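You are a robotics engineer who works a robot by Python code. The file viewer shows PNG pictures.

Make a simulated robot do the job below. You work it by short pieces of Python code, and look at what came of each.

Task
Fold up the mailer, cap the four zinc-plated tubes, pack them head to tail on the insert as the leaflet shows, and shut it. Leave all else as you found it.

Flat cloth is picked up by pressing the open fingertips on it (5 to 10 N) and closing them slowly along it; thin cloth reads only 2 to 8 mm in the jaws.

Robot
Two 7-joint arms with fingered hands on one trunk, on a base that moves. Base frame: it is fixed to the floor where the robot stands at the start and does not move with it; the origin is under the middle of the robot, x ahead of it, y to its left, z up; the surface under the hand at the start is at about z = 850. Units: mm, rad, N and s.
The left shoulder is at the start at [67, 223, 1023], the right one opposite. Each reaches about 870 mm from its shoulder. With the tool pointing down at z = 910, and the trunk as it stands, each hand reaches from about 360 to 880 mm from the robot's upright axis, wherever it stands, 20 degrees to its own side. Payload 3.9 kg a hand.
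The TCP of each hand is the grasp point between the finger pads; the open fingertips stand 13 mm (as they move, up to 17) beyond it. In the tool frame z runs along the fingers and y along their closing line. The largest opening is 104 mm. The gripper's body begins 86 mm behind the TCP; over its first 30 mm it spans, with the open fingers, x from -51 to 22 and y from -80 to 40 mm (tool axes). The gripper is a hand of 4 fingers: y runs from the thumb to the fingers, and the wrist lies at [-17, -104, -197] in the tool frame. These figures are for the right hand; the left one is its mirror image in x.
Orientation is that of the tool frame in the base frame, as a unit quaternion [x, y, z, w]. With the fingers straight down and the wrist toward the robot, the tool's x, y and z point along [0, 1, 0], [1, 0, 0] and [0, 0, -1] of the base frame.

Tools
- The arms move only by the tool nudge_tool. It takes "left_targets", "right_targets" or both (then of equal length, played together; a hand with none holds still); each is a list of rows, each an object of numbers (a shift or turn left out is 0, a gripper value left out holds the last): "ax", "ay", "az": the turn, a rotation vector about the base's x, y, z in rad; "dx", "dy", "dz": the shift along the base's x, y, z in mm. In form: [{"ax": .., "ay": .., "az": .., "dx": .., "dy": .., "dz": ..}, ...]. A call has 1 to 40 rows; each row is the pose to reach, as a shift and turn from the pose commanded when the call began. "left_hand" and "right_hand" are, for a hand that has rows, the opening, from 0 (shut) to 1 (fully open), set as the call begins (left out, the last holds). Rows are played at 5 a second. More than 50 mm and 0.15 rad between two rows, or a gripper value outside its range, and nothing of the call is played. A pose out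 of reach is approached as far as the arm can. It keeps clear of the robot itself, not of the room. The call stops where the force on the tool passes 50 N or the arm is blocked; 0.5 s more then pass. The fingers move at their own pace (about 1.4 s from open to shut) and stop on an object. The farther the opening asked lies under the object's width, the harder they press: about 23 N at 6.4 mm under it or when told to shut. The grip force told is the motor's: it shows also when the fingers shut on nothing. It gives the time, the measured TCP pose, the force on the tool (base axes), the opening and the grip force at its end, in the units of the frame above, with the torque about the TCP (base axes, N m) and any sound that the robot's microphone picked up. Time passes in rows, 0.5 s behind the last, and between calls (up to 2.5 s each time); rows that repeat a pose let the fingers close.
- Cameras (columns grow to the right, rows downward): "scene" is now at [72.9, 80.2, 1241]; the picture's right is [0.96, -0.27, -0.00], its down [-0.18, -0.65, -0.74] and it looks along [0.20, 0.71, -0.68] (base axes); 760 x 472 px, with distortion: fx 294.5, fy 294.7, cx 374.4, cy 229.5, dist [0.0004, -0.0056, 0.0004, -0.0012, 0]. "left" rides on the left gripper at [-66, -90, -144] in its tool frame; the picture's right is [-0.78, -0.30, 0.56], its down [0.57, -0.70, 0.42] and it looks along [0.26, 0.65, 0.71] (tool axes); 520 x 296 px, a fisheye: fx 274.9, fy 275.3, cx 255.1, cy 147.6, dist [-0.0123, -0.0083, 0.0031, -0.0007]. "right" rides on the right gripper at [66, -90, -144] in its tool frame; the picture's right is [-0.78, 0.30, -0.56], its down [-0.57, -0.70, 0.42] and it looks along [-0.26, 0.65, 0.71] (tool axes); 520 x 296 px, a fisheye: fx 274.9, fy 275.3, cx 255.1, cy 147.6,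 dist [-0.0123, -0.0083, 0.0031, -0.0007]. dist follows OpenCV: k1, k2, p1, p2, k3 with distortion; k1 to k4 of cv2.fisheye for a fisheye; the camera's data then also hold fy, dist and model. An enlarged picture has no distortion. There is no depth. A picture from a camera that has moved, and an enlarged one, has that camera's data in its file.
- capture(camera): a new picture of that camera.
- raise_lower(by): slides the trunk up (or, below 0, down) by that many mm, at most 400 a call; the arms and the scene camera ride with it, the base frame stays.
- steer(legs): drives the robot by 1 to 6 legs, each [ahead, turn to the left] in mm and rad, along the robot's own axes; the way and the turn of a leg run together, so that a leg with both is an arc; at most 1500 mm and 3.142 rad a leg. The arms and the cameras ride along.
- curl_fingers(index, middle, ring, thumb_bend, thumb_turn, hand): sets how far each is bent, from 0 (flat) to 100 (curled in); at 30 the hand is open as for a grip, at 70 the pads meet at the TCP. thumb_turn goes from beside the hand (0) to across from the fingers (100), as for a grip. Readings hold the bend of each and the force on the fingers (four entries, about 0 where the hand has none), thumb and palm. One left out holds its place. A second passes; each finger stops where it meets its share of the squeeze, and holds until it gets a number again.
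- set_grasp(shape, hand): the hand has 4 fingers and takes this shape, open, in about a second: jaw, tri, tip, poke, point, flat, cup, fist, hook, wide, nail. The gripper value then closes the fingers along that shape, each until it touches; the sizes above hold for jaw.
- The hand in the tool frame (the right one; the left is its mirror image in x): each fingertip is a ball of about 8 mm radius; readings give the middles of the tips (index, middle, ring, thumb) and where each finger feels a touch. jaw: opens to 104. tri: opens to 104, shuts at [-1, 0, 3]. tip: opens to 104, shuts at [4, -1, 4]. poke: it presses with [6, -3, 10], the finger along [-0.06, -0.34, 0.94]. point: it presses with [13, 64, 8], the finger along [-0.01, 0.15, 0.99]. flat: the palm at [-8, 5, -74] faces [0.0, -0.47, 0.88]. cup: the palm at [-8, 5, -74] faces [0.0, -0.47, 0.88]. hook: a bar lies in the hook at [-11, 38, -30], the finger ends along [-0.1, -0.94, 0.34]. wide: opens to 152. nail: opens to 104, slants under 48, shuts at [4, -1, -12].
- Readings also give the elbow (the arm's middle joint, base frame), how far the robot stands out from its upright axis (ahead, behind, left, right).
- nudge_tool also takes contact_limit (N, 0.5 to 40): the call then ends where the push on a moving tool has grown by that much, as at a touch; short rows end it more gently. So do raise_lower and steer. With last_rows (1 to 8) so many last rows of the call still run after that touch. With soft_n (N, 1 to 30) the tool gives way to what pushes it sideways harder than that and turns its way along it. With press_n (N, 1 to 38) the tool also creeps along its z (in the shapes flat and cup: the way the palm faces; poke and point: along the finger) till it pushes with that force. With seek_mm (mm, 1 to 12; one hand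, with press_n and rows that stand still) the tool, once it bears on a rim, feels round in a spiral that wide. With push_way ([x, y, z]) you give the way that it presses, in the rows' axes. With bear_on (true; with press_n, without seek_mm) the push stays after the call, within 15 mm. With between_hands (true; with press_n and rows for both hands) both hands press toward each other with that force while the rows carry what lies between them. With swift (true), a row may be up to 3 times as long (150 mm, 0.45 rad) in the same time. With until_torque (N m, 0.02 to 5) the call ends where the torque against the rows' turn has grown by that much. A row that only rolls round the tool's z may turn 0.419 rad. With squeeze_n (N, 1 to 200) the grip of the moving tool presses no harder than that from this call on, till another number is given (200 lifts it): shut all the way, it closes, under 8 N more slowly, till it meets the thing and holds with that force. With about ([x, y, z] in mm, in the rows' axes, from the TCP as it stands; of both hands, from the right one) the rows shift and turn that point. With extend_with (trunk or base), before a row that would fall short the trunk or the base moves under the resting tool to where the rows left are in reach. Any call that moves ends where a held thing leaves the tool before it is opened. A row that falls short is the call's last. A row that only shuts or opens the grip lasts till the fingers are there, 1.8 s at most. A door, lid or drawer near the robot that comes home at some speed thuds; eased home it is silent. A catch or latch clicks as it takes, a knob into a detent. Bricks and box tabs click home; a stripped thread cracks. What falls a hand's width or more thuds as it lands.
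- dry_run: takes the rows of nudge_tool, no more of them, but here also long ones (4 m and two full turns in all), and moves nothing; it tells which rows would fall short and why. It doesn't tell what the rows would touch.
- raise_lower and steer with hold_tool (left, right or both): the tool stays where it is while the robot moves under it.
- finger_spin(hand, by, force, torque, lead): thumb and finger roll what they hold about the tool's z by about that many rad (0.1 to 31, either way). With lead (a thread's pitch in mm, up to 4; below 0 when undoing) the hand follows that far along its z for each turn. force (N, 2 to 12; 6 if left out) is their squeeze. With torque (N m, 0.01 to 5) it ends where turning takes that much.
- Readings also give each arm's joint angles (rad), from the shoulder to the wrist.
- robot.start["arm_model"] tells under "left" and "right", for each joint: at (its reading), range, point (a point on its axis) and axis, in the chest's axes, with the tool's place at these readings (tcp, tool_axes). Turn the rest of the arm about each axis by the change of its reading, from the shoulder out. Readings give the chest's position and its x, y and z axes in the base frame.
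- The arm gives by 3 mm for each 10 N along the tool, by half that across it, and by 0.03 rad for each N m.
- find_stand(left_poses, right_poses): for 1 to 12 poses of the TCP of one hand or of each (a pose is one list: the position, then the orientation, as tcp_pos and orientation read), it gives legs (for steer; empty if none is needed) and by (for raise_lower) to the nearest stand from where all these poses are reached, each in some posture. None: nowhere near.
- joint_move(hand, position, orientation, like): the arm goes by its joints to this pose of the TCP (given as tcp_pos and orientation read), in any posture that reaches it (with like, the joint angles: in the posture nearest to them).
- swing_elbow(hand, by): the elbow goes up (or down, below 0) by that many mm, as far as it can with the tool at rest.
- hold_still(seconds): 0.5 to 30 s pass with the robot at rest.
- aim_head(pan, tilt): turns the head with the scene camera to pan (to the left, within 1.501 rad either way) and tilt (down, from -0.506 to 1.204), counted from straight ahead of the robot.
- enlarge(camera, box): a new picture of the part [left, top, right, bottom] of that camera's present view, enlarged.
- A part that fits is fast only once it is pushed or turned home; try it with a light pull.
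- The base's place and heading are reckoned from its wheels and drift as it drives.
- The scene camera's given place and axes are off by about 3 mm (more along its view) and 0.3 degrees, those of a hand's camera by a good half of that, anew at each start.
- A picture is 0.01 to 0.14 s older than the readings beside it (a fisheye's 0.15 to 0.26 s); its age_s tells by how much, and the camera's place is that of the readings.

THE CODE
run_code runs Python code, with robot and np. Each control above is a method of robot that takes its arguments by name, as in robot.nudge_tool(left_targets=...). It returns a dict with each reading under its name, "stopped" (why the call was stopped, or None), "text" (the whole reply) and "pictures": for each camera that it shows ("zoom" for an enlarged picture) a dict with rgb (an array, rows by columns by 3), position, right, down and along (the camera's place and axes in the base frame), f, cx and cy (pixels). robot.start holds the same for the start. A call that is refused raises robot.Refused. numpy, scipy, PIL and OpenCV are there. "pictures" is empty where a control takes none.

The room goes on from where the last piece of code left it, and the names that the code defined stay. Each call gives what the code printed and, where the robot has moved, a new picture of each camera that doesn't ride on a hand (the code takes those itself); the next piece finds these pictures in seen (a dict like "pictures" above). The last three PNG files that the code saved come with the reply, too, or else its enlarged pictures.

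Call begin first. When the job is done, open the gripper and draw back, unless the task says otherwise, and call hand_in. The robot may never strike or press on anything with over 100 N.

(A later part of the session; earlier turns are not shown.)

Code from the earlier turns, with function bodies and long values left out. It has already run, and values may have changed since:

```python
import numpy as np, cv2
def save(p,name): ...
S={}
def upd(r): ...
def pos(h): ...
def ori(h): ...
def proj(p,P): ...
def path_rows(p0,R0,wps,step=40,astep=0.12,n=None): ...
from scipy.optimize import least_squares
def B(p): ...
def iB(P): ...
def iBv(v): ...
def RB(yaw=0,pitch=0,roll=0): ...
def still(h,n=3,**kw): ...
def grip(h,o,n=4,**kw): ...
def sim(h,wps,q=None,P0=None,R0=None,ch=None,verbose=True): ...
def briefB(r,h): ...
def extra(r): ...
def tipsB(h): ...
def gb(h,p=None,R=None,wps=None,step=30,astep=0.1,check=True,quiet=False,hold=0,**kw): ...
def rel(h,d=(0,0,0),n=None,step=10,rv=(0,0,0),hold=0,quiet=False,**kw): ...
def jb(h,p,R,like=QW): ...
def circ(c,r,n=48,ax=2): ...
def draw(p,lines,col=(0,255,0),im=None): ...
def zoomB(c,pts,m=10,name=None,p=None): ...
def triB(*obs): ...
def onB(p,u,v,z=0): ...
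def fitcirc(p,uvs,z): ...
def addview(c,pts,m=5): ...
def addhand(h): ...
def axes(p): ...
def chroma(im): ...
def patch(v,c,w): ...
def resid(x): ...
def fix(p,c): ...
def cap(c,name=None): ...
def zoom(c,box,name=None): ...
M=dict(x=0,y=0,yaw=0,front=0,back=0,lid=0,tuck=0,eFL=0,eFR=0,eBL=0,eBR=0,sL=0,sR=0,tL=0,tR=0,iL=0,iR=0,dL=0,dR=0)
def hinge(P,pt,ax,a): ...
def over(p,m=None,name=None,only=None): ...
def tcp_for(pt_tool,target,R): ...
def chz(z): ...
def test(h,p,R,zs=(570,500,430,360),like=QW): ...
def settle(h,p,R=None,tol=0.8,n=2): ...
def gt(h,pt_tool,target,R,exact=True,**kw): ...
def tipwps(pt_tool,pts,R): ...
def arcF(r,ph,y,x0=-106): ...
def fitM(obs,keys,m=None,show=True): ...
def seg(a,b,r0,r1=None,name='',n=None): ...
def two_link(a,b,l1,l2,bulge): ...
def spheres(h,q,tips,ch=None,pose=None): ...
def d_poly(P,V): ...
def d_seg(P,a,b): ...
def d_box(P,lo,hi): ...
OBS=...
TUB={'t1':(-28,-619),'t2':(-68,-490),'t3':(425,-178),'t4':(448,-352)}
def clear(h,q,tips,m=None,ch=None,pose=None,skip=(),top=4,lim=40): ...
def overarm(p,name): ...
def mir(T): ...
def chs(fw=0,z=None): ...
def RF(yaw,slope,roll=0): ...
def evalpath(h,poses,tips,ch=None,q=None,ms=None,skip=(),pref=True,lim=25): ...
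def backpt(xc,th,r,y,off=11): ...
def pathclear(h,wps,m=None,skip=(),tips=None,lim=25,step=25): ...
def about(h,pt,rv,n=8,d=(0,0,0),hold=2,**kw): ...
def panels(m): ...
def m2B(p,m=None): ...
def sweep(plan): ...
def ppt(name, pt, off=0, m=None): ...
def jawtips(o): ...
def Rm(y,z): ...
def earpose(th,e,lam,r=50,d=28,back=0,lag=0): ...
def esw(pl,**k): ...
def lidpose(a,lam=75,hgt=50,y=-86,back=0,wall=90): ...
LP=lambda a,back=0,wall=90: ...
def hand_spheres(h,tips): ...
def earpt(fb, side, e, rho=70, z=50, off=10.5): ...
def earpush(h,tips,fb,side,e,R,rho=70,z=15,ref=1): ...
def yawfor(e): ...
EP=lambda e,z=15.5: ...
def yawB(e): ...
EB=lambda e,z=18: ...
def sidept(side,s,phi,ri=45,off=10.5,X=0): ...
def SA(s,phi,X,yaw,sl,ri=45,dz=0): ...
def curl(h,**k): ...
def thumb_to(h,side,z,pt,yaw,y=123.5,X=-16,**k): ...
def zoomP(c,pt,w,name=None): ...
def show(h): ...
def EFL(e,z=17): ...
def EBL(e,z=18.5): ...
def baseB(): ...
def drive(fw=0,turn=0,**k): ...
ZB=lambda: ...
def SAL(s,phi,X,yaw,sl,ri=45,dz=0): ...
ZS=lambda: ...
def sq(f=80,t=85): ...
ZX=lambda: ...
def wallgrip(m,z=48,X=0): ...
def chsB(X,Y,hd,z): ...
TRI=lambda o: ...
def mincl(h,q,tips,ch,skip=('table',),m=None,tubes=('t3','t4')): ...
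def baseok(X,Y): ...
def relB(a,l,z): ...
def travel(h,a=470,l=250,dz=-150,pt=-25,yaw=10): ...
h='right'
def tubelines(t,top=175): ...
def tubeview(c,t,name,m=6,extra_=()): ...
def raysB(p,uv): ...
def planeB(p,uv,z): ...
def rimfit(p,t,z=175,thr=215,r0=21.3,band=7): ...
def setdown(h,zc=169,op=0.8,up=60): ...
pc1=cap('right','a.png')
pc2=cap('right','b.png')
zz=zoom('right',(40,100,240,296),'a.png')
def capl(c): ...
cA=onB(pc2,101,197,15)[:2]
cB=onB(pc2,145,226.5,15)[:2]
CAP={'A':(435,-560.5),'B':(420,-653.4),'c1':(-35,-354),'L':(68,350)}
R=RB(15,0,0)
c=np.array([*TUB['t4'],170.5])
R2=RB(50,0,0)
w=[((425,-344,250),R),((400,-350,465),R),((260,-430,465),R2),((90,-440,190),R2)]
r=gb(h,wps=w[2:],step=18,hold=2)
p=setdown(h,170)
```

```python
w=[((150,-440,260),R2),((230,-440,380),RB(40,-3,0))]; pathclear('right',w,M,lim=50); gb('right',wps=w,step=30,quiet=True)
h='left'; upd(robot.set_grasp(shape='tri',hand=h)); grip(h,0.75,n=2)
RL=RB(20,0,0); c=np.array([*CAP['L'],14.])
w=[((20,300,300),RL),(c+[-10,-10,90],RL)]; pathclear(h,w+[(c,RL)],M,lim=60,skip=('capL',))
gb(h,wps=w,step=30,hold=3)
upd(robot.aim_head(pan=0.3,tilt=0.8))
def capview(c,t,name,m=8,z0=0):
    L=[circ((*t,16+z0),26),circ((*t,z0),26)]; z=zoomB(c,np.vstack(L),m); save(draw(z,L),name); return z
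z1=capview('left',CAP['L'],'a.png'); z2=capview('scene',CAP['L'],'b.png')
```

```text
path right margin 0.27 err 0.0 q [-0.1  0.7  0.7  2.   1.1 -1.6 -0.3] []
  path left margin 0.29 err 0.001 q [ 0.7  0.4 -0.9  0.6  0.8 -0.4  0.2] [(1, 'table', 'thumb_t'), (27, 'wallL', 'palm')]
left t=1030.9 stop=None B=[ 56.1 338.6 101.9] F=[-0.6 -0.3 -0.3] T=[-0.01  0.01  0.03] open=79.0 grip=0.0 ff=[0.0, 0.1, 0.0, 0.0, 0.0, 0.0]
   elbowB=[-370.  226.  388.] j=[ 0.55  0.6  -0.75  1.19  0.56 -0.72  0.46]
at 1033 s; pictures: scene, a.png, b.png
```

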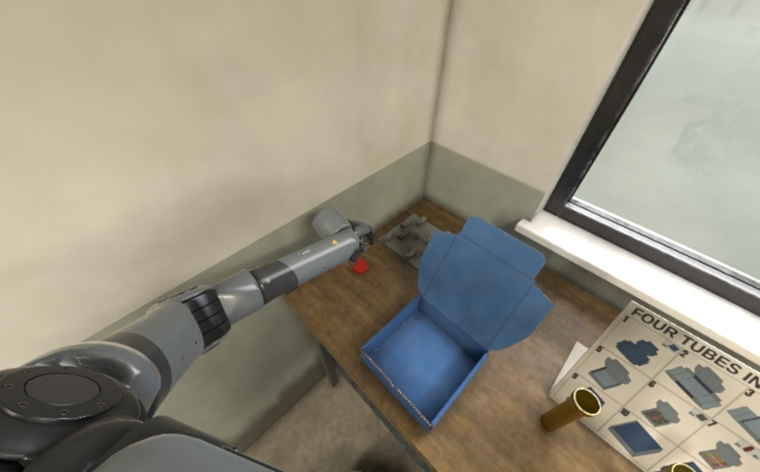

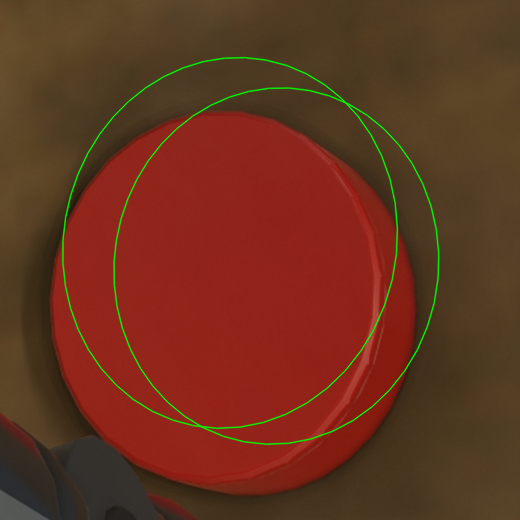

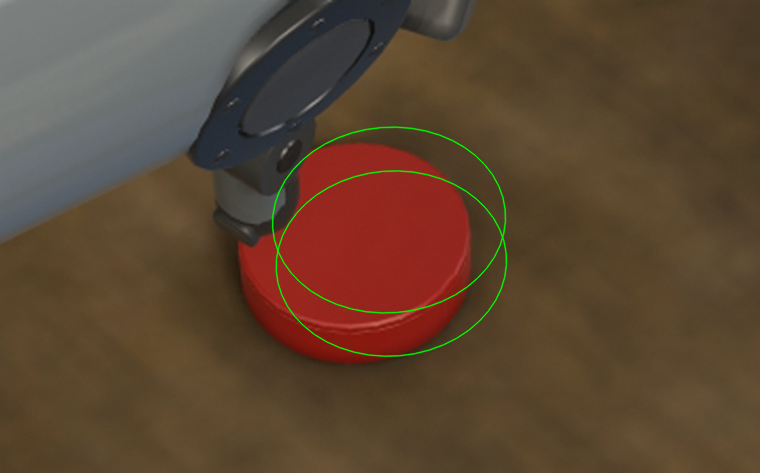

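```python
def redmask(p):
    im=p['rgb'].astype(float); return ((im[...,0]>1.75*im[...,1])&(im[...,0]>1.6*im[...,2])&(im[...,0]>55)).astype(np.uint8)
def redcontour(p,near=None):
    m=cv2.morphologyEx(redmask(p),cv2.MORPH_CLOSE,np.ones((5,5),np.uint8)); cs,_=cv2.findContours(m,cv2.RETR_EXTERNAL,cv2.CHAIN_APPROX_NONE)
    cs=[c for c in cs if cv2.contourArea(c)>300]
    c=max(cs,key=cv2.contourArea) if near is None else min(cs,key=lambda c:np.linalg.norm(c[:,0].mean(0)-near))
    c=c[:,0].astype(float); H,W=m.shape; c=c[(c[:,0]>1)&(c[:,0]<W-2)&(c[:,1]>1)&(c[:,1]<H-2)]; return c[::max(1,len(c)//150)]
def cylres(o,d,c,r,z0,z1):
    a=o+d*((z0-o[2])/d[:,2])[:,None]; b=o+d*((z1-o[2])/d[:,2])[:,None]; a,b=a[:,:2],b[:,:2]; u=b-a
    t=np.clip(((c-a)*u).sum(1)/((u*u).sum(1)+1e-9),0,1); return np.linalg.norm(a+u*t[:,None]-c,axis=1)-r
CR,CH=26,14
def capfit(ps,c0,free=False,z0=0):
    rs=[raysB(p,redcontour(p,proj(p,B((*c0,z0+8)))[0])) for p in ps]
    f=lambda x:np.concatenate([cylres(o,d,x[:2],*( (x[2],z0,z0+x[3]) if free else (CR,z0,z0+CH))) for o,d in rs])
    x=np.array([*c0,CR,CH][:4 if free else 2],float)
    for sc in(2,.5,.25): s=least_squares(f,x,loss='cauchy',f_scale=sc); x=s.x
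    return x.round(2),float(np.median(np.abs(s.fun)).round(2))
print(capfit([z1],(63,355),True),capfit([z2],(63,355),True))
```

```text
(array([ 61.59, 354.36,  26.03,  12.79]), 0.05) (array([ 60.8 , 353.7 ,  25.96,  13.21]), 0.08)
at 1033 s; pictures: none, as the robot has not moved
```

```python
CH=13; CAP['L']=(61.4,354.2)
def cappick(h,c,R,op=0.72):
    c=np.array([*c,0.]); grip(h,op,n=1)
    gb(h,c+[0,0,40],R,step=15,quiet=True,hold=1); settle(h,c+[0,0,40],R)
    r=gb(h,c+[0,0,18],R,step=5,contact_limit=2.5,hold=1); assert not r['stopped']
    r=gb(h,c+[0,0,8],R,step=1.2,contact_limit=2.5); zc=iB(pos(h))[2]; print(tipsB(h).round(1),S[h+'_finger forces'])
    gb(h,c+[0,0,zc+1.5],R,hold=2,quiet=True); settle(h,c+[0,0,zc+1.5],R)
    r=grip(h,0,n=6,squeeze_n=10); briefB(r,h); print(S[h+'_fingertips'],tipsB(h).round(1))
cappick('left',CAP['L'],RL)
z1=capview('left',CAP['L'],'a.png',m=25)
```

```text
left settled [ 61.2 354.4  40.6]
left t=1037.7 stop=None B=[ 62.5 355.5  19.5] F=[ 0.  -0.3 -0.2] T=[-0.02 -0.01 -0.01] open=77.4 grip=0.0 ff=[0.0, 0.1, 0.0, 0.0, 0.0, 0.0]
   elbowB=[-310.  184.  388.] j=[ 0.68  0.39 -0.83  0.66  0.71 -0.43  0.26]
left t=1039.8 stop=stopped in row 8 (left hand): the force on the tool changed by as much as was asked; the commanded pose now lies on the row's line, as far along as the tool got B=[ 63.  353.7  12.8] F=[-0.8 -0.1  1.7] T=[-0.01  0.08 -0.03] open=65.2 grip=7.4 ff=[0.1, 0.0, 0.0, 0.1, 1.5, 0.1]
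   elbowB=[-302.  180.  386.] j=[ 0.7   0.36 -0.84  0.59  0.76 -0.4   0.22]
  >> stopped in row 8 (left hand): the force on the tool changed by as much as was asked; the commanded pose now lies on the row's line, as far along as the tool got
[[104.  358.1   9.3]
 [ 96.9 378.5   9.3]
 [ 45.1 378.7  69.6]
 [ 26.5 340.6   9.7]] [0.1, 0.0, 0.0, 0.1, 1.5, 0.1]
left settled [ 59.8 353.9  14.6]
left t=1044.1 stop=None B=[ 60.  353.9  14.6] F=[ 0.7 -0.4 -0.3] T=[-0.05  0.02 -0.01] open=45.2 grip=10.3 ff=[4.8, 4.7, 0.0, 0.1, 9.3, 0.0]
   elbowB=[-306.  182.  388.] j=[ 0.69  0.37 -0.84  0.62  0.75 -0.41  0.22]
[[-9.9, 30.2, 3.9], [11.1, 30.0, 3.6], [30.1, -6.4, -61.2], [0.0, -32.2, 1.5]] [[ 91.8 355.   10.7]
 [ 84.4 374.7  11.1]
 [ 43.6 379.7  75.9]
 [ 29.8 342.9  13. ]]
at 1044 s; pictures: scene, a.png
```

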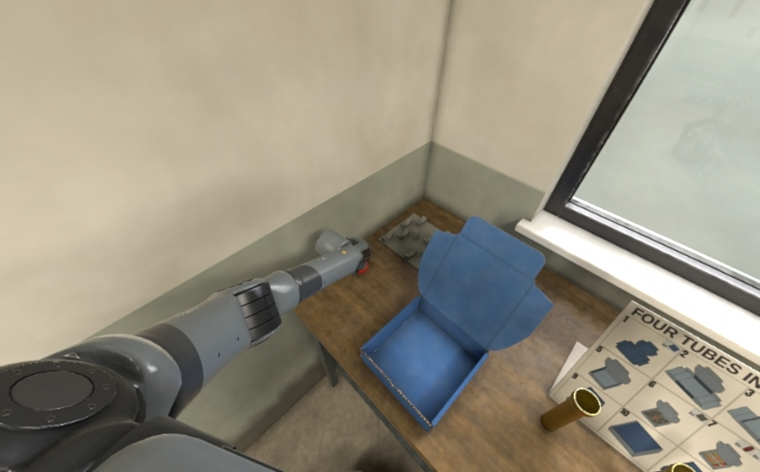

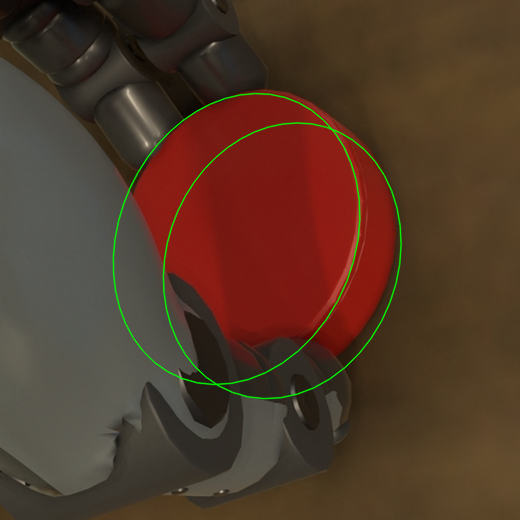

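```python
h='left'; grip(h,0.57,n=4); print(S[h+'_fingertips'])
r=rel(h,(0,0,-4),step=0.8,contact_limit=2,hold=1); print(tipsB(h).round(1))
r=grip(h,0,n=5,squeeze_n=9); briefB(r,h); print(S[h+'_fingertips'],tipsB(h).round(1))
P0=iB(pos(h)); R0=ori(h); z1=capview('left',CAP['L'],'a.png',m=25)
r=rel(h,(0,0,40),step=8,hold=2); z2=capview('left',np.array(CAP['L'])+(iB(pos(h))-P0)[:2],'b.png',m=25,z0=iB(pos(h))[2]-P0[2])
```

```text
[[-10.0, 37.3, 5.1], [10.9, 36.7, 3.9], [30.0, -7.0, -53.8], [0.5, -39.4, 2.6]]
left t=1047.6 stop=stopped in row 6 (left hand): the force on the tool changed by as much as was asked; the commanded pose now lies on the row's line, as far along as the tool got B=[ 62.  355.   12.2] F=[-0.2 -1.4  1.3] T=[ 0.02 -0.01 -0.04] open=58.5 grip=0.2 ff=[0.0, 0.8, 0.0, 0.1, 0.1, 0.1]
   elbowB=[-304.  180.  388.] j=[ 0.7   0.36 -0.84  0.58  0.78 -0.4   0.2 ]
  >> stopped in row 6 (left hand): the force on the tool changed by as much as was asked; the commanded pose now lies on the row's line, as far along as the tool got
[[100.5 358.4   7.2]
 [ 92.7 377.8   8.5]
 [ 45.  380.4  66.1]
 [ 26.2 341.9   9.5]]
left t=1049.3 stop=None B=[ 61.8 355.1  12.3] F=[ 0.8 -0.1  0.6] T=[-0.05  0.02  0.01] open=44.9 grip=9.2 ff=[4.6, 4.0, 0.0, 0.0, 9.6, 0.1]
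   elbowB=[-301.  175.  390.] j=[ 0.71  0.36 -0.84  0.58  0.78 -0.4   0.2 ]
[[-10.5, 29.8, 3.4], [11.2, 30.2, 3.4], [29.4, -7.4, -61.0], [-0.3, -31.5, 2.7]] [[ 93.4 355.5   8.9]
 [ 86.3 376.    9. ]
 [ 44.7 379.9  73.4]
 [ 32.3 344.    9.5]]
left t=1050.9 stop=None B=[ 61.6 356.5  52.9] F=[0.  0.  0.2] T=[ 0.01 -0.01  0.01] open=45.0 grip=9.4 ff=[4.5, 4.0, 0.1, 0.1, 8.4, 0.1]
   elbowB=[-341.  204.  385.] j=[ 0.62  0.48 -0.78  0.89  0.64 -0.55  0.34]
at 1051 s; pictures: scene, a.png, b.png
```

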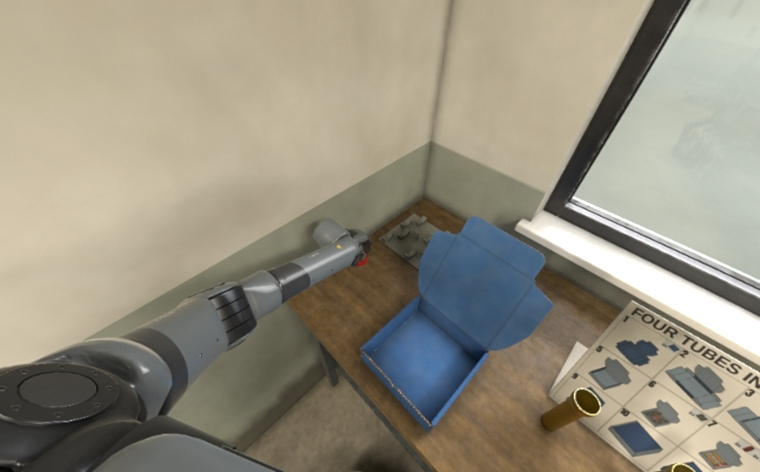

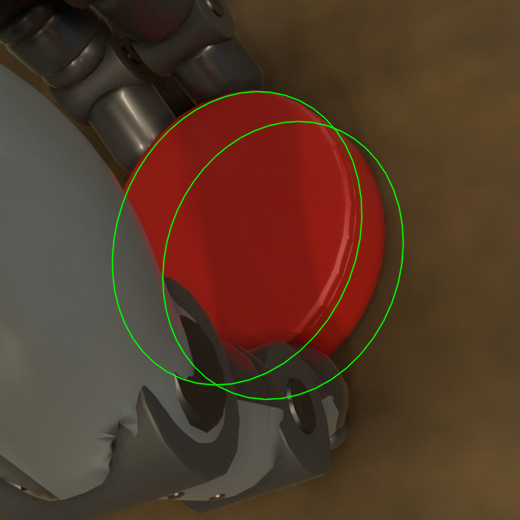

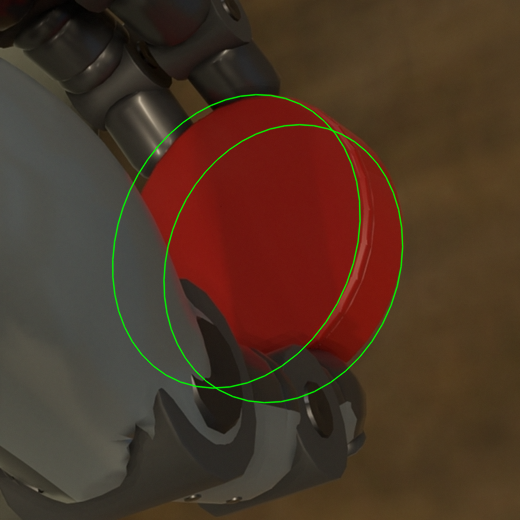

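```python
p,R=travel('left',560,210,-175,0,12); w=[((50,330,200),RL),(p,R)]; pathclear('left',w,M,lim=60); gb('left',wps=w,step=25)
drive(-210,0); drive(0,-32)
upd(robot.aim_head(pan=-0.1,tilt=0.75))
print(iB(pos('left')).round(),iB(pos('right')).round())
for k in('t3','t4'):
    z=tubeview('scene',TUB[k],k+'.png'); print(k,TUB[k],rimfit(z,TUB[k],thr=190))
```

```text
path left margin 0.3 err 0.0 q [ 0.5  1.  -0.4  2.2  0.9 -1.5  0.7] [(25, 'wallL', 'palm'), (37, 'capL', 'index_t')]
left t=1054.6 stop=None B=[-35.7 250.9 408.4] F=[ 0.3 -0.1 -0.8] T=[-0.   -0.01 -0.02] open=44.2 grip=8.5 ff=[5.0, 4.0, 0.1, 0.0, 8.6, 0.0]
   elbowB=[-457.  289.  462.] j=[ 0.47  1.02 -0.36  2.23  0.84 -1.46  0.69]
drive -210 0 None [-584.2 -306.6   29.8]
drive 0 -32 None [-581.9 -305.5   -2.7]
[ -21. -121.  409.] [-168. -851.  381.]
t3 (np.float64(84.5), np.float64(-279.5)) (array([  91.1, -284.7]), np.float64(22.17), 36)
t4 (np.float64(87.7), np.float64(-442.0)) (array([  88.8, -447. ]), np.float64(22.18), 36)
at 1060 s; pictures: scene, t3.png, t4.png
```

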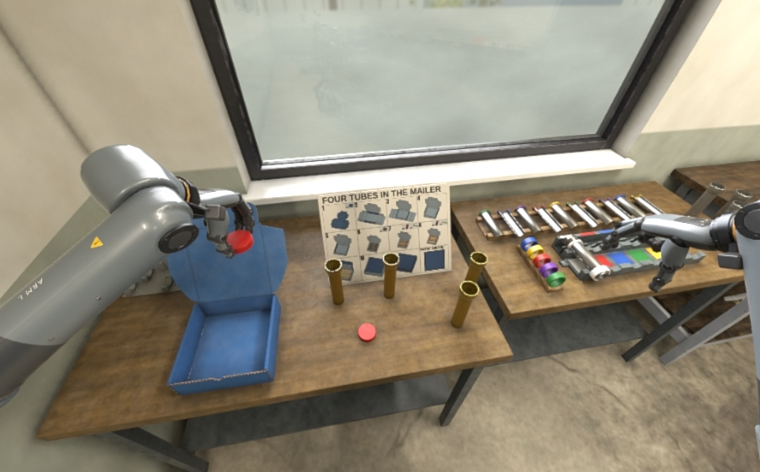

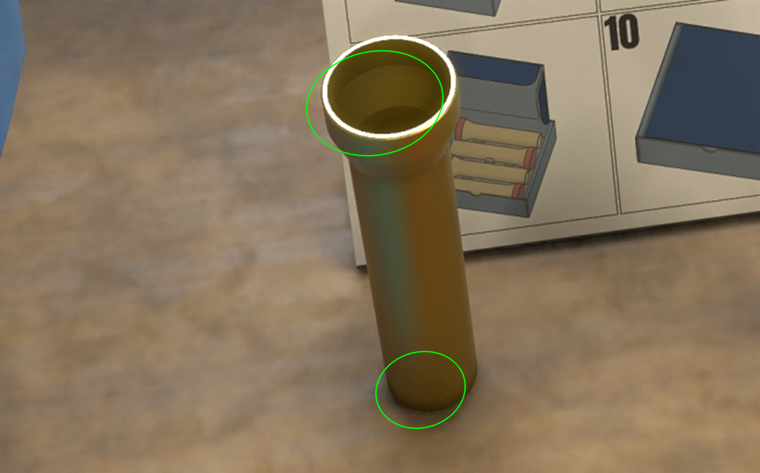

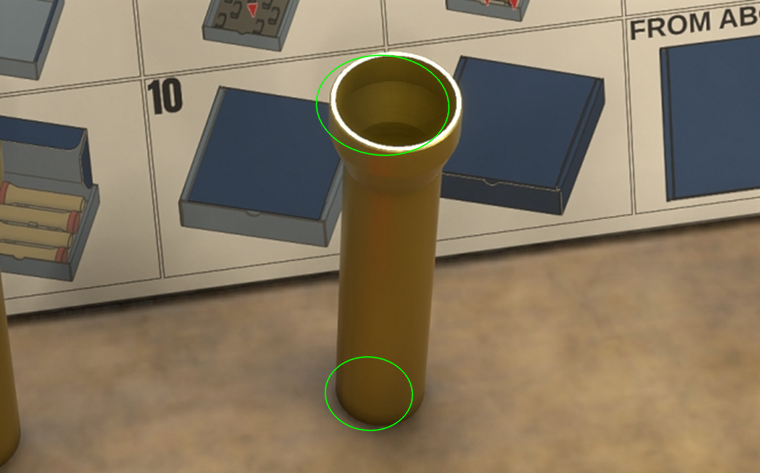

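```python
TUB['t3']=(91.1,-284.7); TUB['t4']=(88.8,-447)
h='left'; RC=RB(-20,0,0); t=np.array(TUB['t3'])
w=[(np.array([*t,0])+[-25,55,300],RC),(np.array([*t,0])+[-25,55,215],RC)]; pathclear(h,w+[(np.array([*t,176]),RC)],M,lim=60)
gb(h,wps=w,step=25,hold=4)
z1=tubeview('left',TUB['t3'],'a.png'); print(rimfit(z1,t,thr=190))
def capinhand(h,name=None,free=False):
    p=iB(pos(h)); z=zoomB(h,np.vstack([circ(p+[0,0,2],26),circ(p-[0,0,12],26)]),14); uv=redcontour(z); o,d=raysB(z,uv)
    return z,uv,o,d
z2,uv,o,d=capinhand(h); im=z2['rgb'].copy()
for u,v in uv: cv2.circle(im,(int(u),int(v)),1,(0,255,0),-1)
save(im,'b.png'); print(S[h+'_fingertips'])
```

```text
path left margin 0.33 err 0.0 q [ 0.7  0.4 -0.9  1.3  0.5 -0.9  0.7] [(0, 't3', 'index_t')]
left t=1063.6 stop=None B=[  66.8 -228.5  213.1] F=[-0.5 -0.3  0.4] T=[-0.02  0.01  0.03] open=44.1 grip=9.2 ff=[4.9, 4.2, 0.1, 0.1, 8.5, 0.0]
   elbowB=[-304.   34.  399.] j=[ 0.62  0.61 -0.81  1.6   0.5  -1.05  0.62]
(array([  93.8, -285.6]), np.float64(22.17), 36)
[[-9.8, 30.8, 3.8], [11.2, 30.2, 3.4], [30.5, -4.0, -64.8], [-0.1, -30.9, 2.9]]
at 1064 s; pictures: scene, a.png, b.png
```

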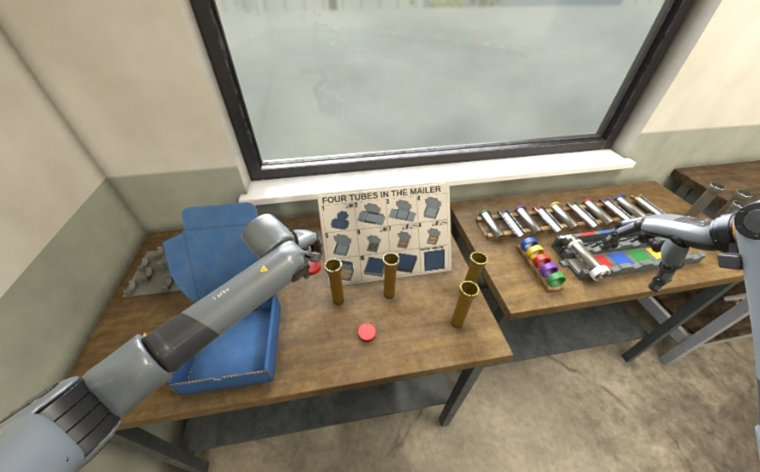

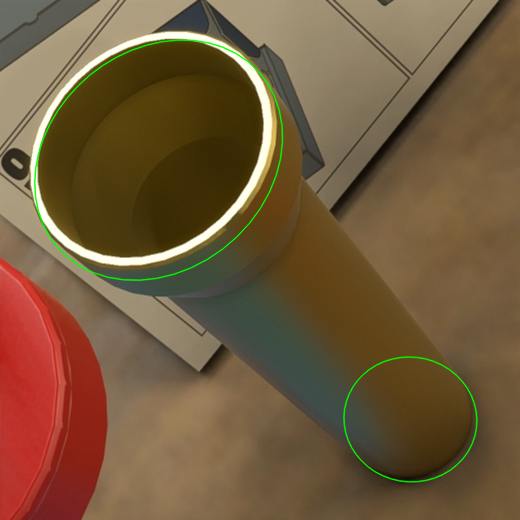

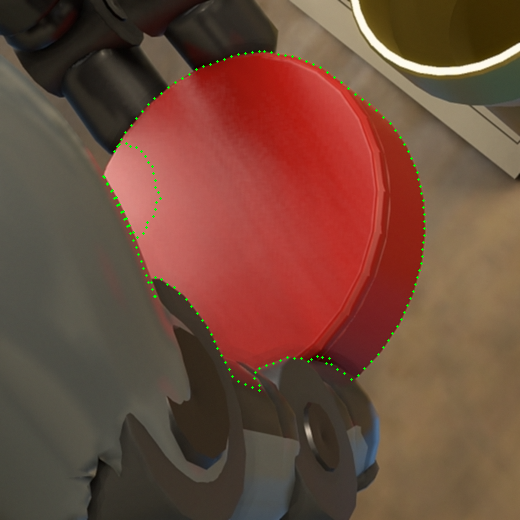

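```python
def capfit3(z,uv,p0,zfix=None):
    o,d=raysB(z,uv)
    f=lambda x:cylres(o,d,x[:2],CR,(x[2] if zfix is None else zfix),(x[2] if zfix is None else zfix)+CH)
    x=np.array(p0[:3 if zfix is None else 2],float)
    for sc in(1.5,.5,.2):
        s=least_squares(lambda x:(lambda r:np.where(r>0,r*2,r))(f(x)),x,loss='cauchy',f_scale=sc); x=s.x
    return x.round(2),int((np.abs(f(x))<0.3).sum()),len(uv)
p=iB(pos(h)); sel=uv[(uv[:,0]>200)&((uv[:,1]<350)|(uv[:,0]>360))|((uv[:,1]<150)&(uv[:,0]<200))]
print(p.round(2),capfit3(z2,sel,p-[0,0,12.3]),capfit3(z2,sel,p,p[2]-12.3))
zs=zoomB('scene',np.vstack([circ(p+[0,0,2],26),circ(p-[0,0,12],26),circ((*t,160),25)]),6,name='a.png')
```

```text
[  66.8 -228.5  213.1] (array([  70.02, -229.77,  200.46]), 74, 86) (array([  69.78, -229.77]), 73, 86)
at 1064 s; pictures: a.png
```

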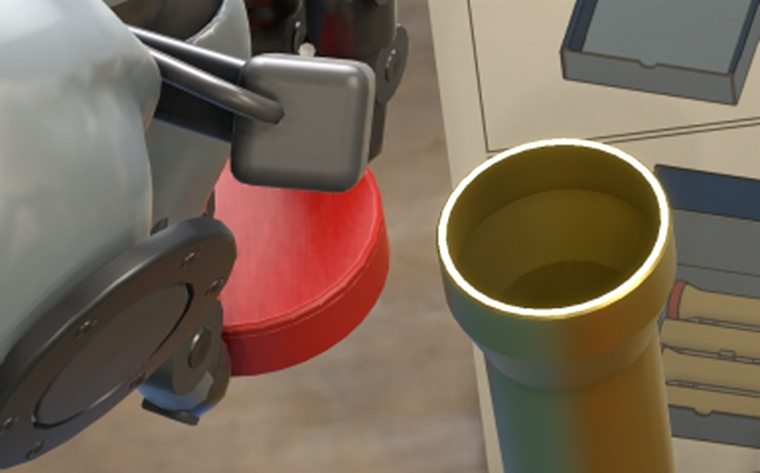

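```python
tg=np.array([90.8,-284.4,191.5])
gb(h,wps=[(tg+[0,0,20],RC),(tg,RC)],step=10,hold=2,quiet=True); settle(h,tg,RC,tol=0.4,n=3)
def capcheck(h,t,names=('a.png','b.png')):
    p=iB(pos(h)); L=[circ(p+[0,0,2],26),circ(p-[0,0,12.3],26),circ((*t,150),24)]
    zs=zoomB('scene',np.vstack(L),5,name=names[0]); zh=zoomB(h,np.vstack(L),10,name=names[1]); return zs,zh
zs,zh=capcheck(h,t); print(iB(pos(h)),S[h+'_fingertips'],(ori(h)*RC.inv()).as_rotvec().round(3))
```

```text
left settled [  90.7 -285.5  191. ]
[  90.695 -285.459  191.   ] [[-9.8, 29.7, 4.2], [11.2, 30.2, 3.4], [30.5, -4.0, -64.8], [-0.1, -30.2, 3.0]] [ 0.002  0.004 -0.003]
at 1068 s; pictures: scene, a.png, b.png
```

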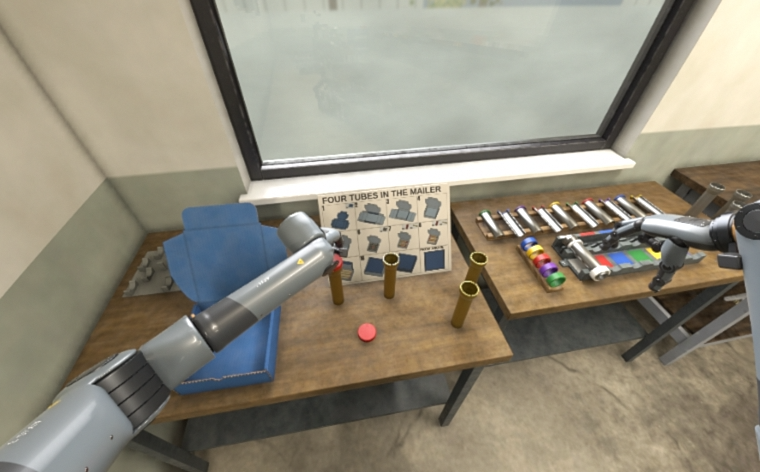

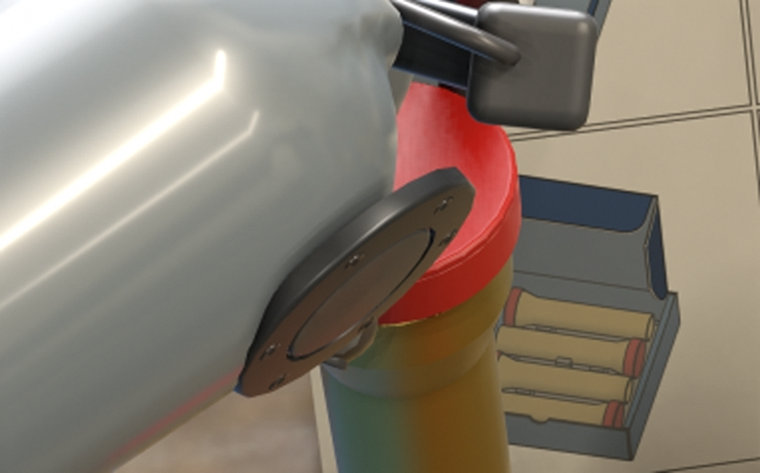

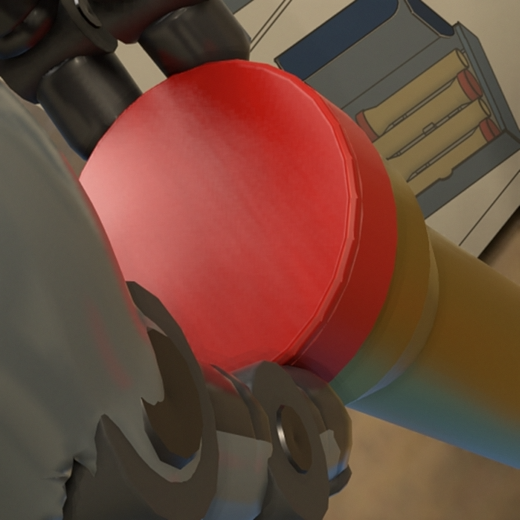

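```python
r=gb(h,wps=[(tg+[0,0.3,-2],RC),(tg+[0,0.3,-18],RC)],step=1.0,contact_limit=3,hold=1)
zs,zh=capcheck(h,t); print(S[h+'_fingertips'])
```

```text
left t=1070.3 stop=stopped in row 11 (left hand): the force on the tool changed by as much as was asked; the commanded pose now lies on the row's line, as far along as the tool got B=[  90.8 -285.2  185.8] F=[ 1.  -0.1  1.2] T=[ 0.02 -0.07  0.03] open=44.5 grip=9.0 ff=[5.1, 4.3, 0.0, 0.0, 8.5, 0.0]
   elbowB=[-281.  -23.  399.] j=[ 0.73  0.44 -0.89  1.35  0.46 -0.97  0.65]
  >> stopped in row 11 (left hand): the force on the tool changed by as much as was asked; the commanded pose now lies on the row's line, as far along as the tool got
[[-9.8, 29.7, 4.2], [11.2, 30.2, 3.4], [30.5, -4.0, -64.8], [-1.5, -30.6, 3.0]]
at 1070 s; pictures: scene, a.png, b.png
```

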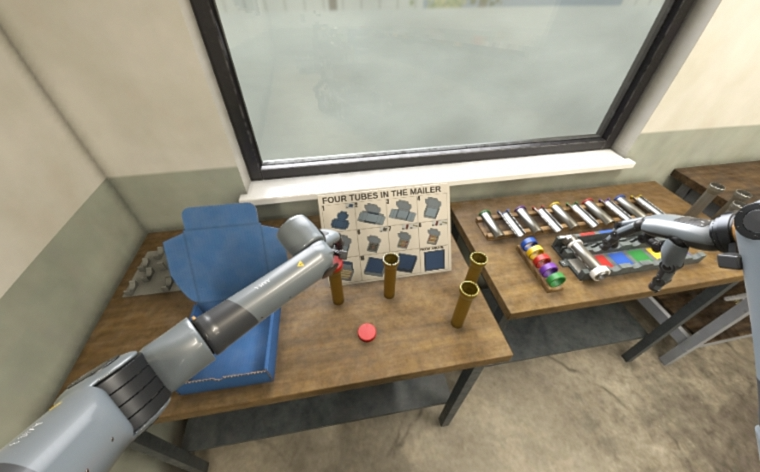

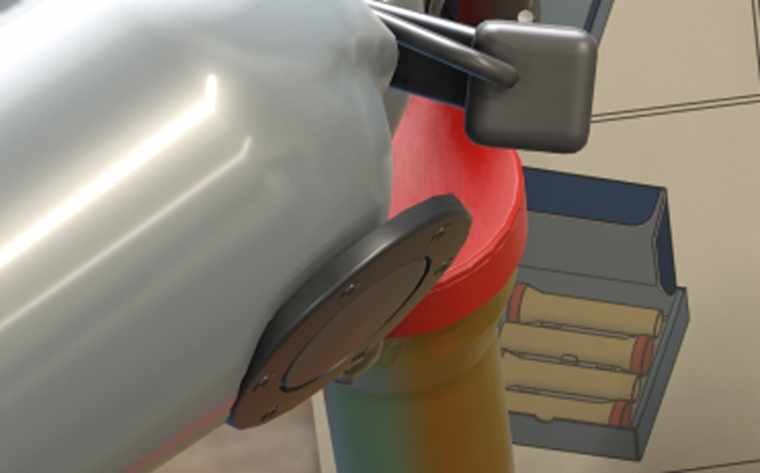

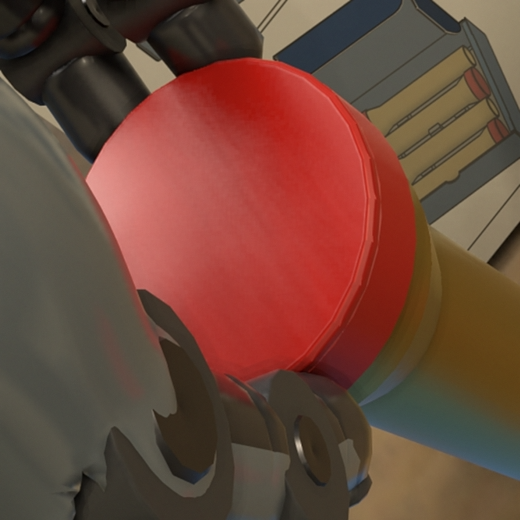

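```python
p=iB(pos(h)); uv=redcontour(zh); sel=uv[(uv[:,0]>200)&((uv[:,1]<350)|(uv[:,0]>365))|((uv[:,1]<150)&(uv[:,0]<200))]
f1=capfit3(zh,sel,p-[0,0,12.3]); print(p.round(1),f1,capfit3(zh,sel,p,p[2]-12.3))
c=f1[0]; tc=(93.8,-285.6)
im=draw(zh,[circ(c,26),circ(c+[0,0,13],26)]); im=draw(zh,[circ((*tc,160),23.8),circ((*tc,150),17.5),circ((*tc,120),17.5)],(0,255,255),im); save(im,'b.png')
uv=redcontour(zs); sel=uv[(uv[:,0]>400)&(uv[:,1]>160)&((uv[:,0]>485)|(uv[:,1]>305))]; f2=capfit3(zs,sel,p,p[2]-12.3); print(f2)
c=np.array([*f2[0],p[2]-12.3]); tc=(91.1,-284.7)
im=draw(zs,[circ(c,26),circ(c+[0,0,13],26)]); im=draw(zs,[circ((*tc,160),23.8),circ((*tc,150),17.5),circ((*tc,120),17.5)],(0,255,255),im); save(im,'a.png')
```

```text
[  90.8 -285.2  185.8] (array([  90.56, -286.16,  173.85]), 61, 70) (array([  90.82, -286.17]), 62, 70)
(array([  89.95, -285.2 ]), 50, 60)
at 1070 s; pictures: b.png, a.png
```

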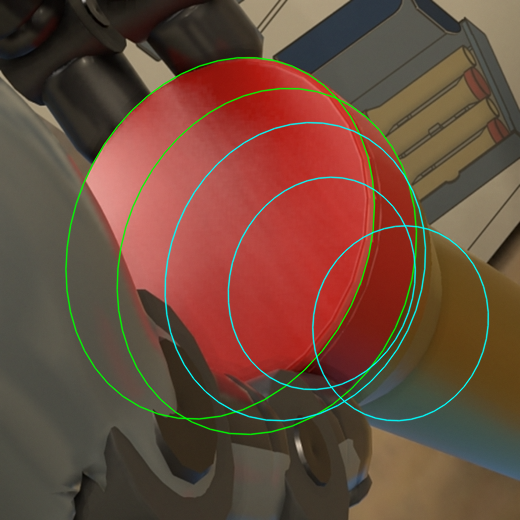

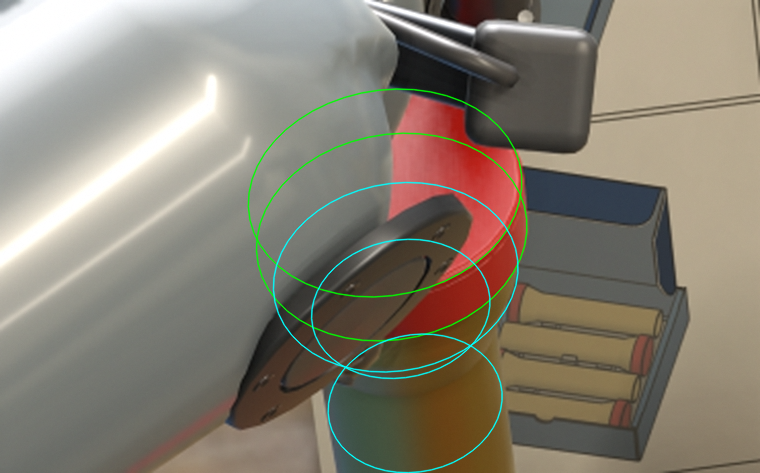

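```python
def peck(h,tg,R,dx,dy,zlo=-18,lim=3):
    a=tg+[dx,dy,0]; p=iB(pos(h)); gb(h,np.array([p[0],p[1],a[2]]),R,step=3,quiet=True); gb(h,a,R,hold=2,quiet=True)
    rows=path_rows(pos(h),ori(h),[(B(a+[0,0,zlo]),R)],0.8,0.1)
    r=upd(robot.nudge_tool(**{h+'_targets':rows},contact_limit=lim)); print((dx,dy),iB(pos(h)).round(1),iBv(S[h+'_ft_force']).round(1),iBv(S[h+'_torque']).round(2),bool(r['stopped']),[k for k in r if 'heard' in k or 'sound' in k],np.round(S[h+'_fingertips'],1)[[0,1,3]].tolist()); return iB(pos(h))
for d in[(2,0.5),(3.5,0.5)]:
    p=peck(h,tg,RC,*d)
    if p[2]<183: break
zs,zh=capcheck(h,t)
```

```text
(2, 0.5) [  90.2 -283.5  184.6] [-0.5  0.  -0.6] [ 0.04 -0.02 -0.01] True [] [[-9.8, 29.7, 4.2], [11.2, 30.2, 3.4], [0.1, -30.4, 1.7]]
(3.5, 0.5) [  94.8 -284.2  187.8] [ 0.3 -0.2  1.6] [0.03 0.04 0.03] True [] [[-10.0, 30.6, 4.0], [11.2, 30.2, 3.4], [-0.1, -31.3, 2.5]]
at 1079 s; pictures: scene, a.png, b.png
```

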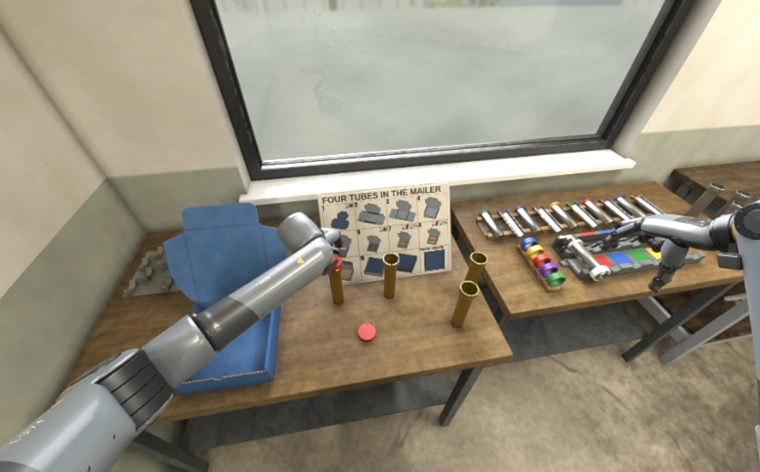

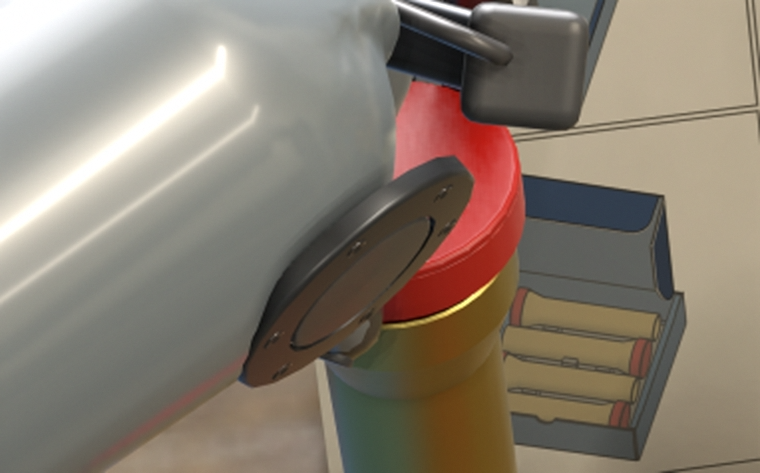

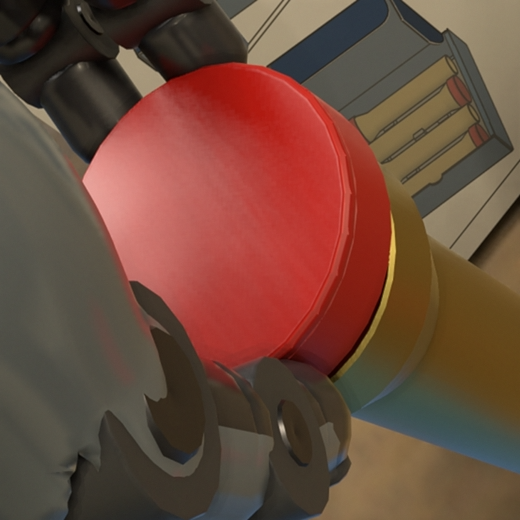

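```python
tg=np.array([90.3,-284.0,191.5])
rel(h,(0,0,4),step=3,quiet=True); gb(h,tg,RC,hold=2,quiet=True); settle(h,tg,RC,tol=0.5,n=3)
r=rel(h,(0,0,-18),step=0.8,contact_limit=3)
if iB(pos(h))[2]<186.2:
    r=still(h,12,press_n=12,push_way=[0,0,-1],squeeze_n=16); extra(r); briefB(r,h); print(S[h+'_fingertips'])
zs,zh=capcheck(h,t)
```

```text
left settled [  90.3 -282.4  193.3]
left t=1087.4 stop=stopped in row 23 (left hand): the force on the tool changed by as much as was asked; the commanded pose now lies on the row's line, as far along as the tool got B=[  91.9 -282.8  176.3] F=[ 0.6 -0.4  0.8] T=[-0.06 -0.11 -0.02] open=44.2 grip=8.8 ff=[5.1, 4.4, 0.0, 0.0, 8.8, 0.0]
   elbowB=[-283.  -25.  395.] j=[ 0.72  0.43 -0.89  1.32  0.45 -0.95  0.65]
  >> heard: snap
  >> stopped in row 23 (left hand): the force on the tool changed by as much as was asked; the commanded pose now lies on the row's line, as far along as the tool got
left t=1089.9 stop=None B=[  91.1 -283.3  174.7] F=[-0.8 -1.8 10.8] T=[-0.04 -0.07  0.01] open=43.3 grip=16.0 ff=[8.1, 7.5, 0.1, 0.0, 15.3, 0.0]
   elbowB=[-284.  -27.  394.] j=[ 0.72  0.42 -0.89  1.31  0.44 -0.94  0.65]
[[-10.2, 29.6, 4.2], [11.0, 29.0, 4.0], [30.5, -4.0, -64.8], [-0.1, -31.3, 2.5]]
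at 1090 s; pictures: scene, a.png, b.png
```

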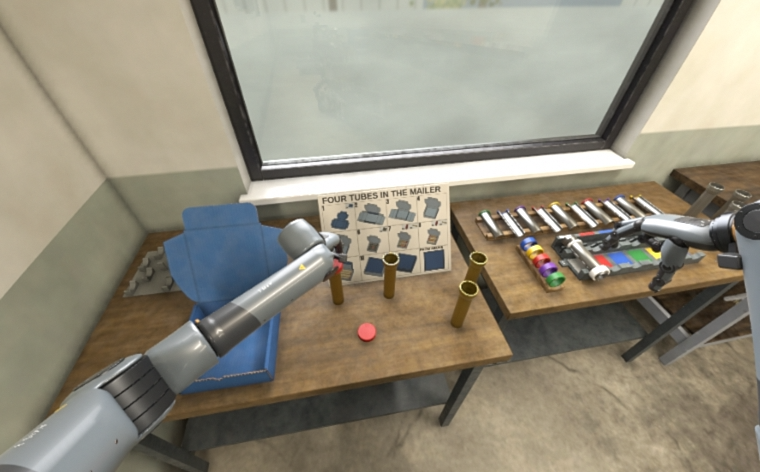

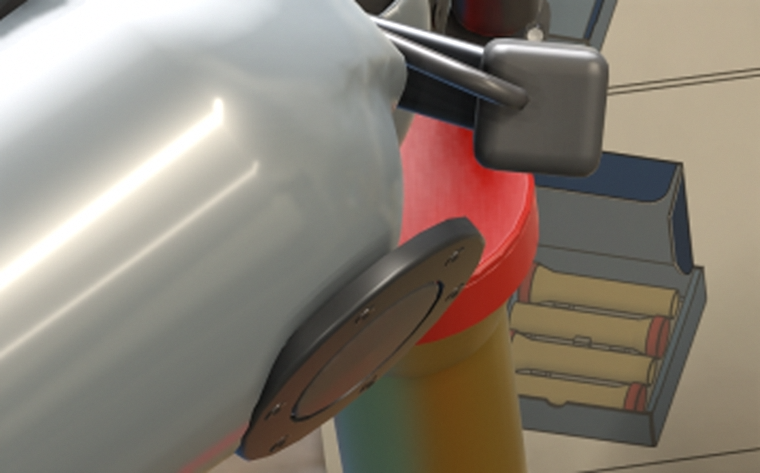

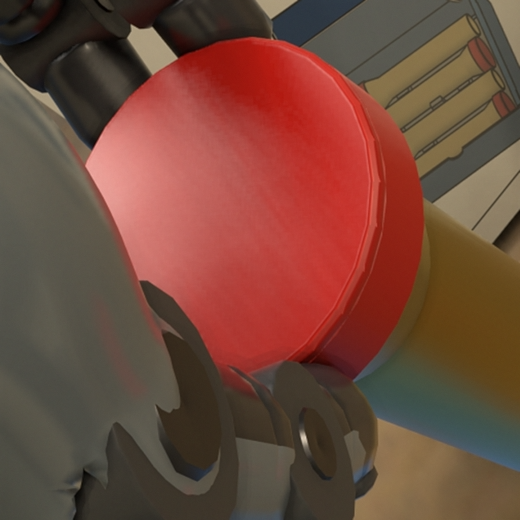

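```python
r=still(h,8,press_n=18,push_way=[0,0,-1]); extra(r); briefB(r,h)
r=rel(h,(0,0,14),step=1.5,hold=3); r=upd(robot.hold_still(seconds=1)); print(iBv(S[h+'_mean force']).round(2)); extra(r)
z=zoomB('scene',np.vstack(tubelines(t)+[circ((*t,200),26)]),8,name='a.png')
```

```text
left t=1091.7 stop=None B=[  90.7 -284.6  173.6] F=[-0.2 -1.5 16.9] T=[-0.02 -0.03 -0.01] open=43.9 grip=15.7 ff=[9.7, 7.8, 0.1, 0.1, 17.7, 0.1]
   elbowB=[-285.  -28.  396.] j=[ 0.72  0.42 -0.89  1.3   0.44 -0.93  0.65]
left t=1094.4 stop=None B=[  90.4 -281.8  176.2] F=[ 0.5 -0.9  1.1] T=[-0.08 -0.11  0.01] open=43.0 grip=15.9 ff=[9.0, 7.4, 0.0, 0.0, 14.8, 0.1]
   elbowB=[-282.  -24.  395.] j=[ 0.71  0.43 -0.88  1.32  0.45 -0.95  0.64]
[ 0.71 -0.66  0.94]
at 1095 s; pictures: scene, a.png
```

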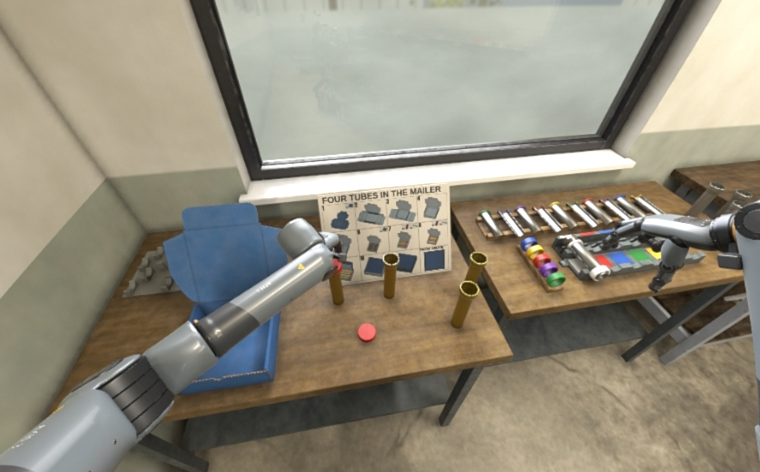

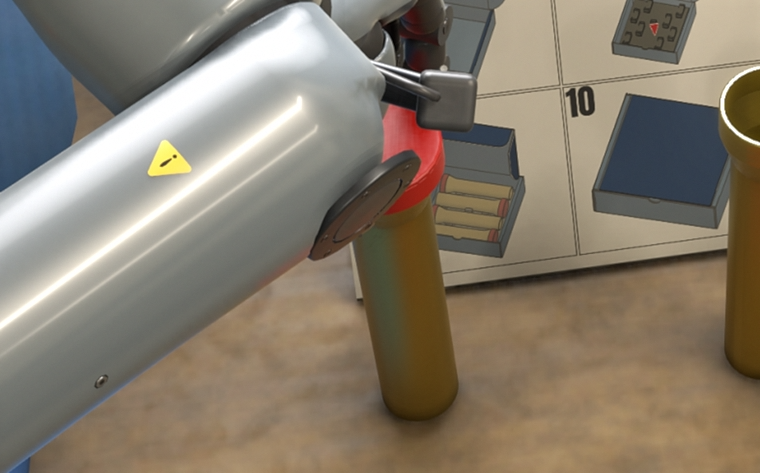

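```python
r=rel(h,(0,0,12),step=1.5,hold=3); r=upd(robot.hold_still(seconds=1)); print(iBv(S[h+'_mean force']).round(2)); extra(r)
z=zoomB('scene',np.vstack(tubelines(t)+[circ((*t,200),26)]),8,name='a.png')
```

```text
left t=1097.7 stop=None B=[  90.  -282.2  188.1] F=[-0.3  0.5 -3.1] T=[ 0.01 -0.02 -0.03] open=42.6 grip=16.2 ff=[8.3, 7.2, 0.0, 0.0, 14.8, 0.1]
   elbowB=[-281.  -21.  399.] j=[ 0.72  0.44 -0.87  1.36  0.46 -0.99  0.64]
[-0.19 -0.04 -2.94]
at 1099 s; pictures: scene, a.png
```

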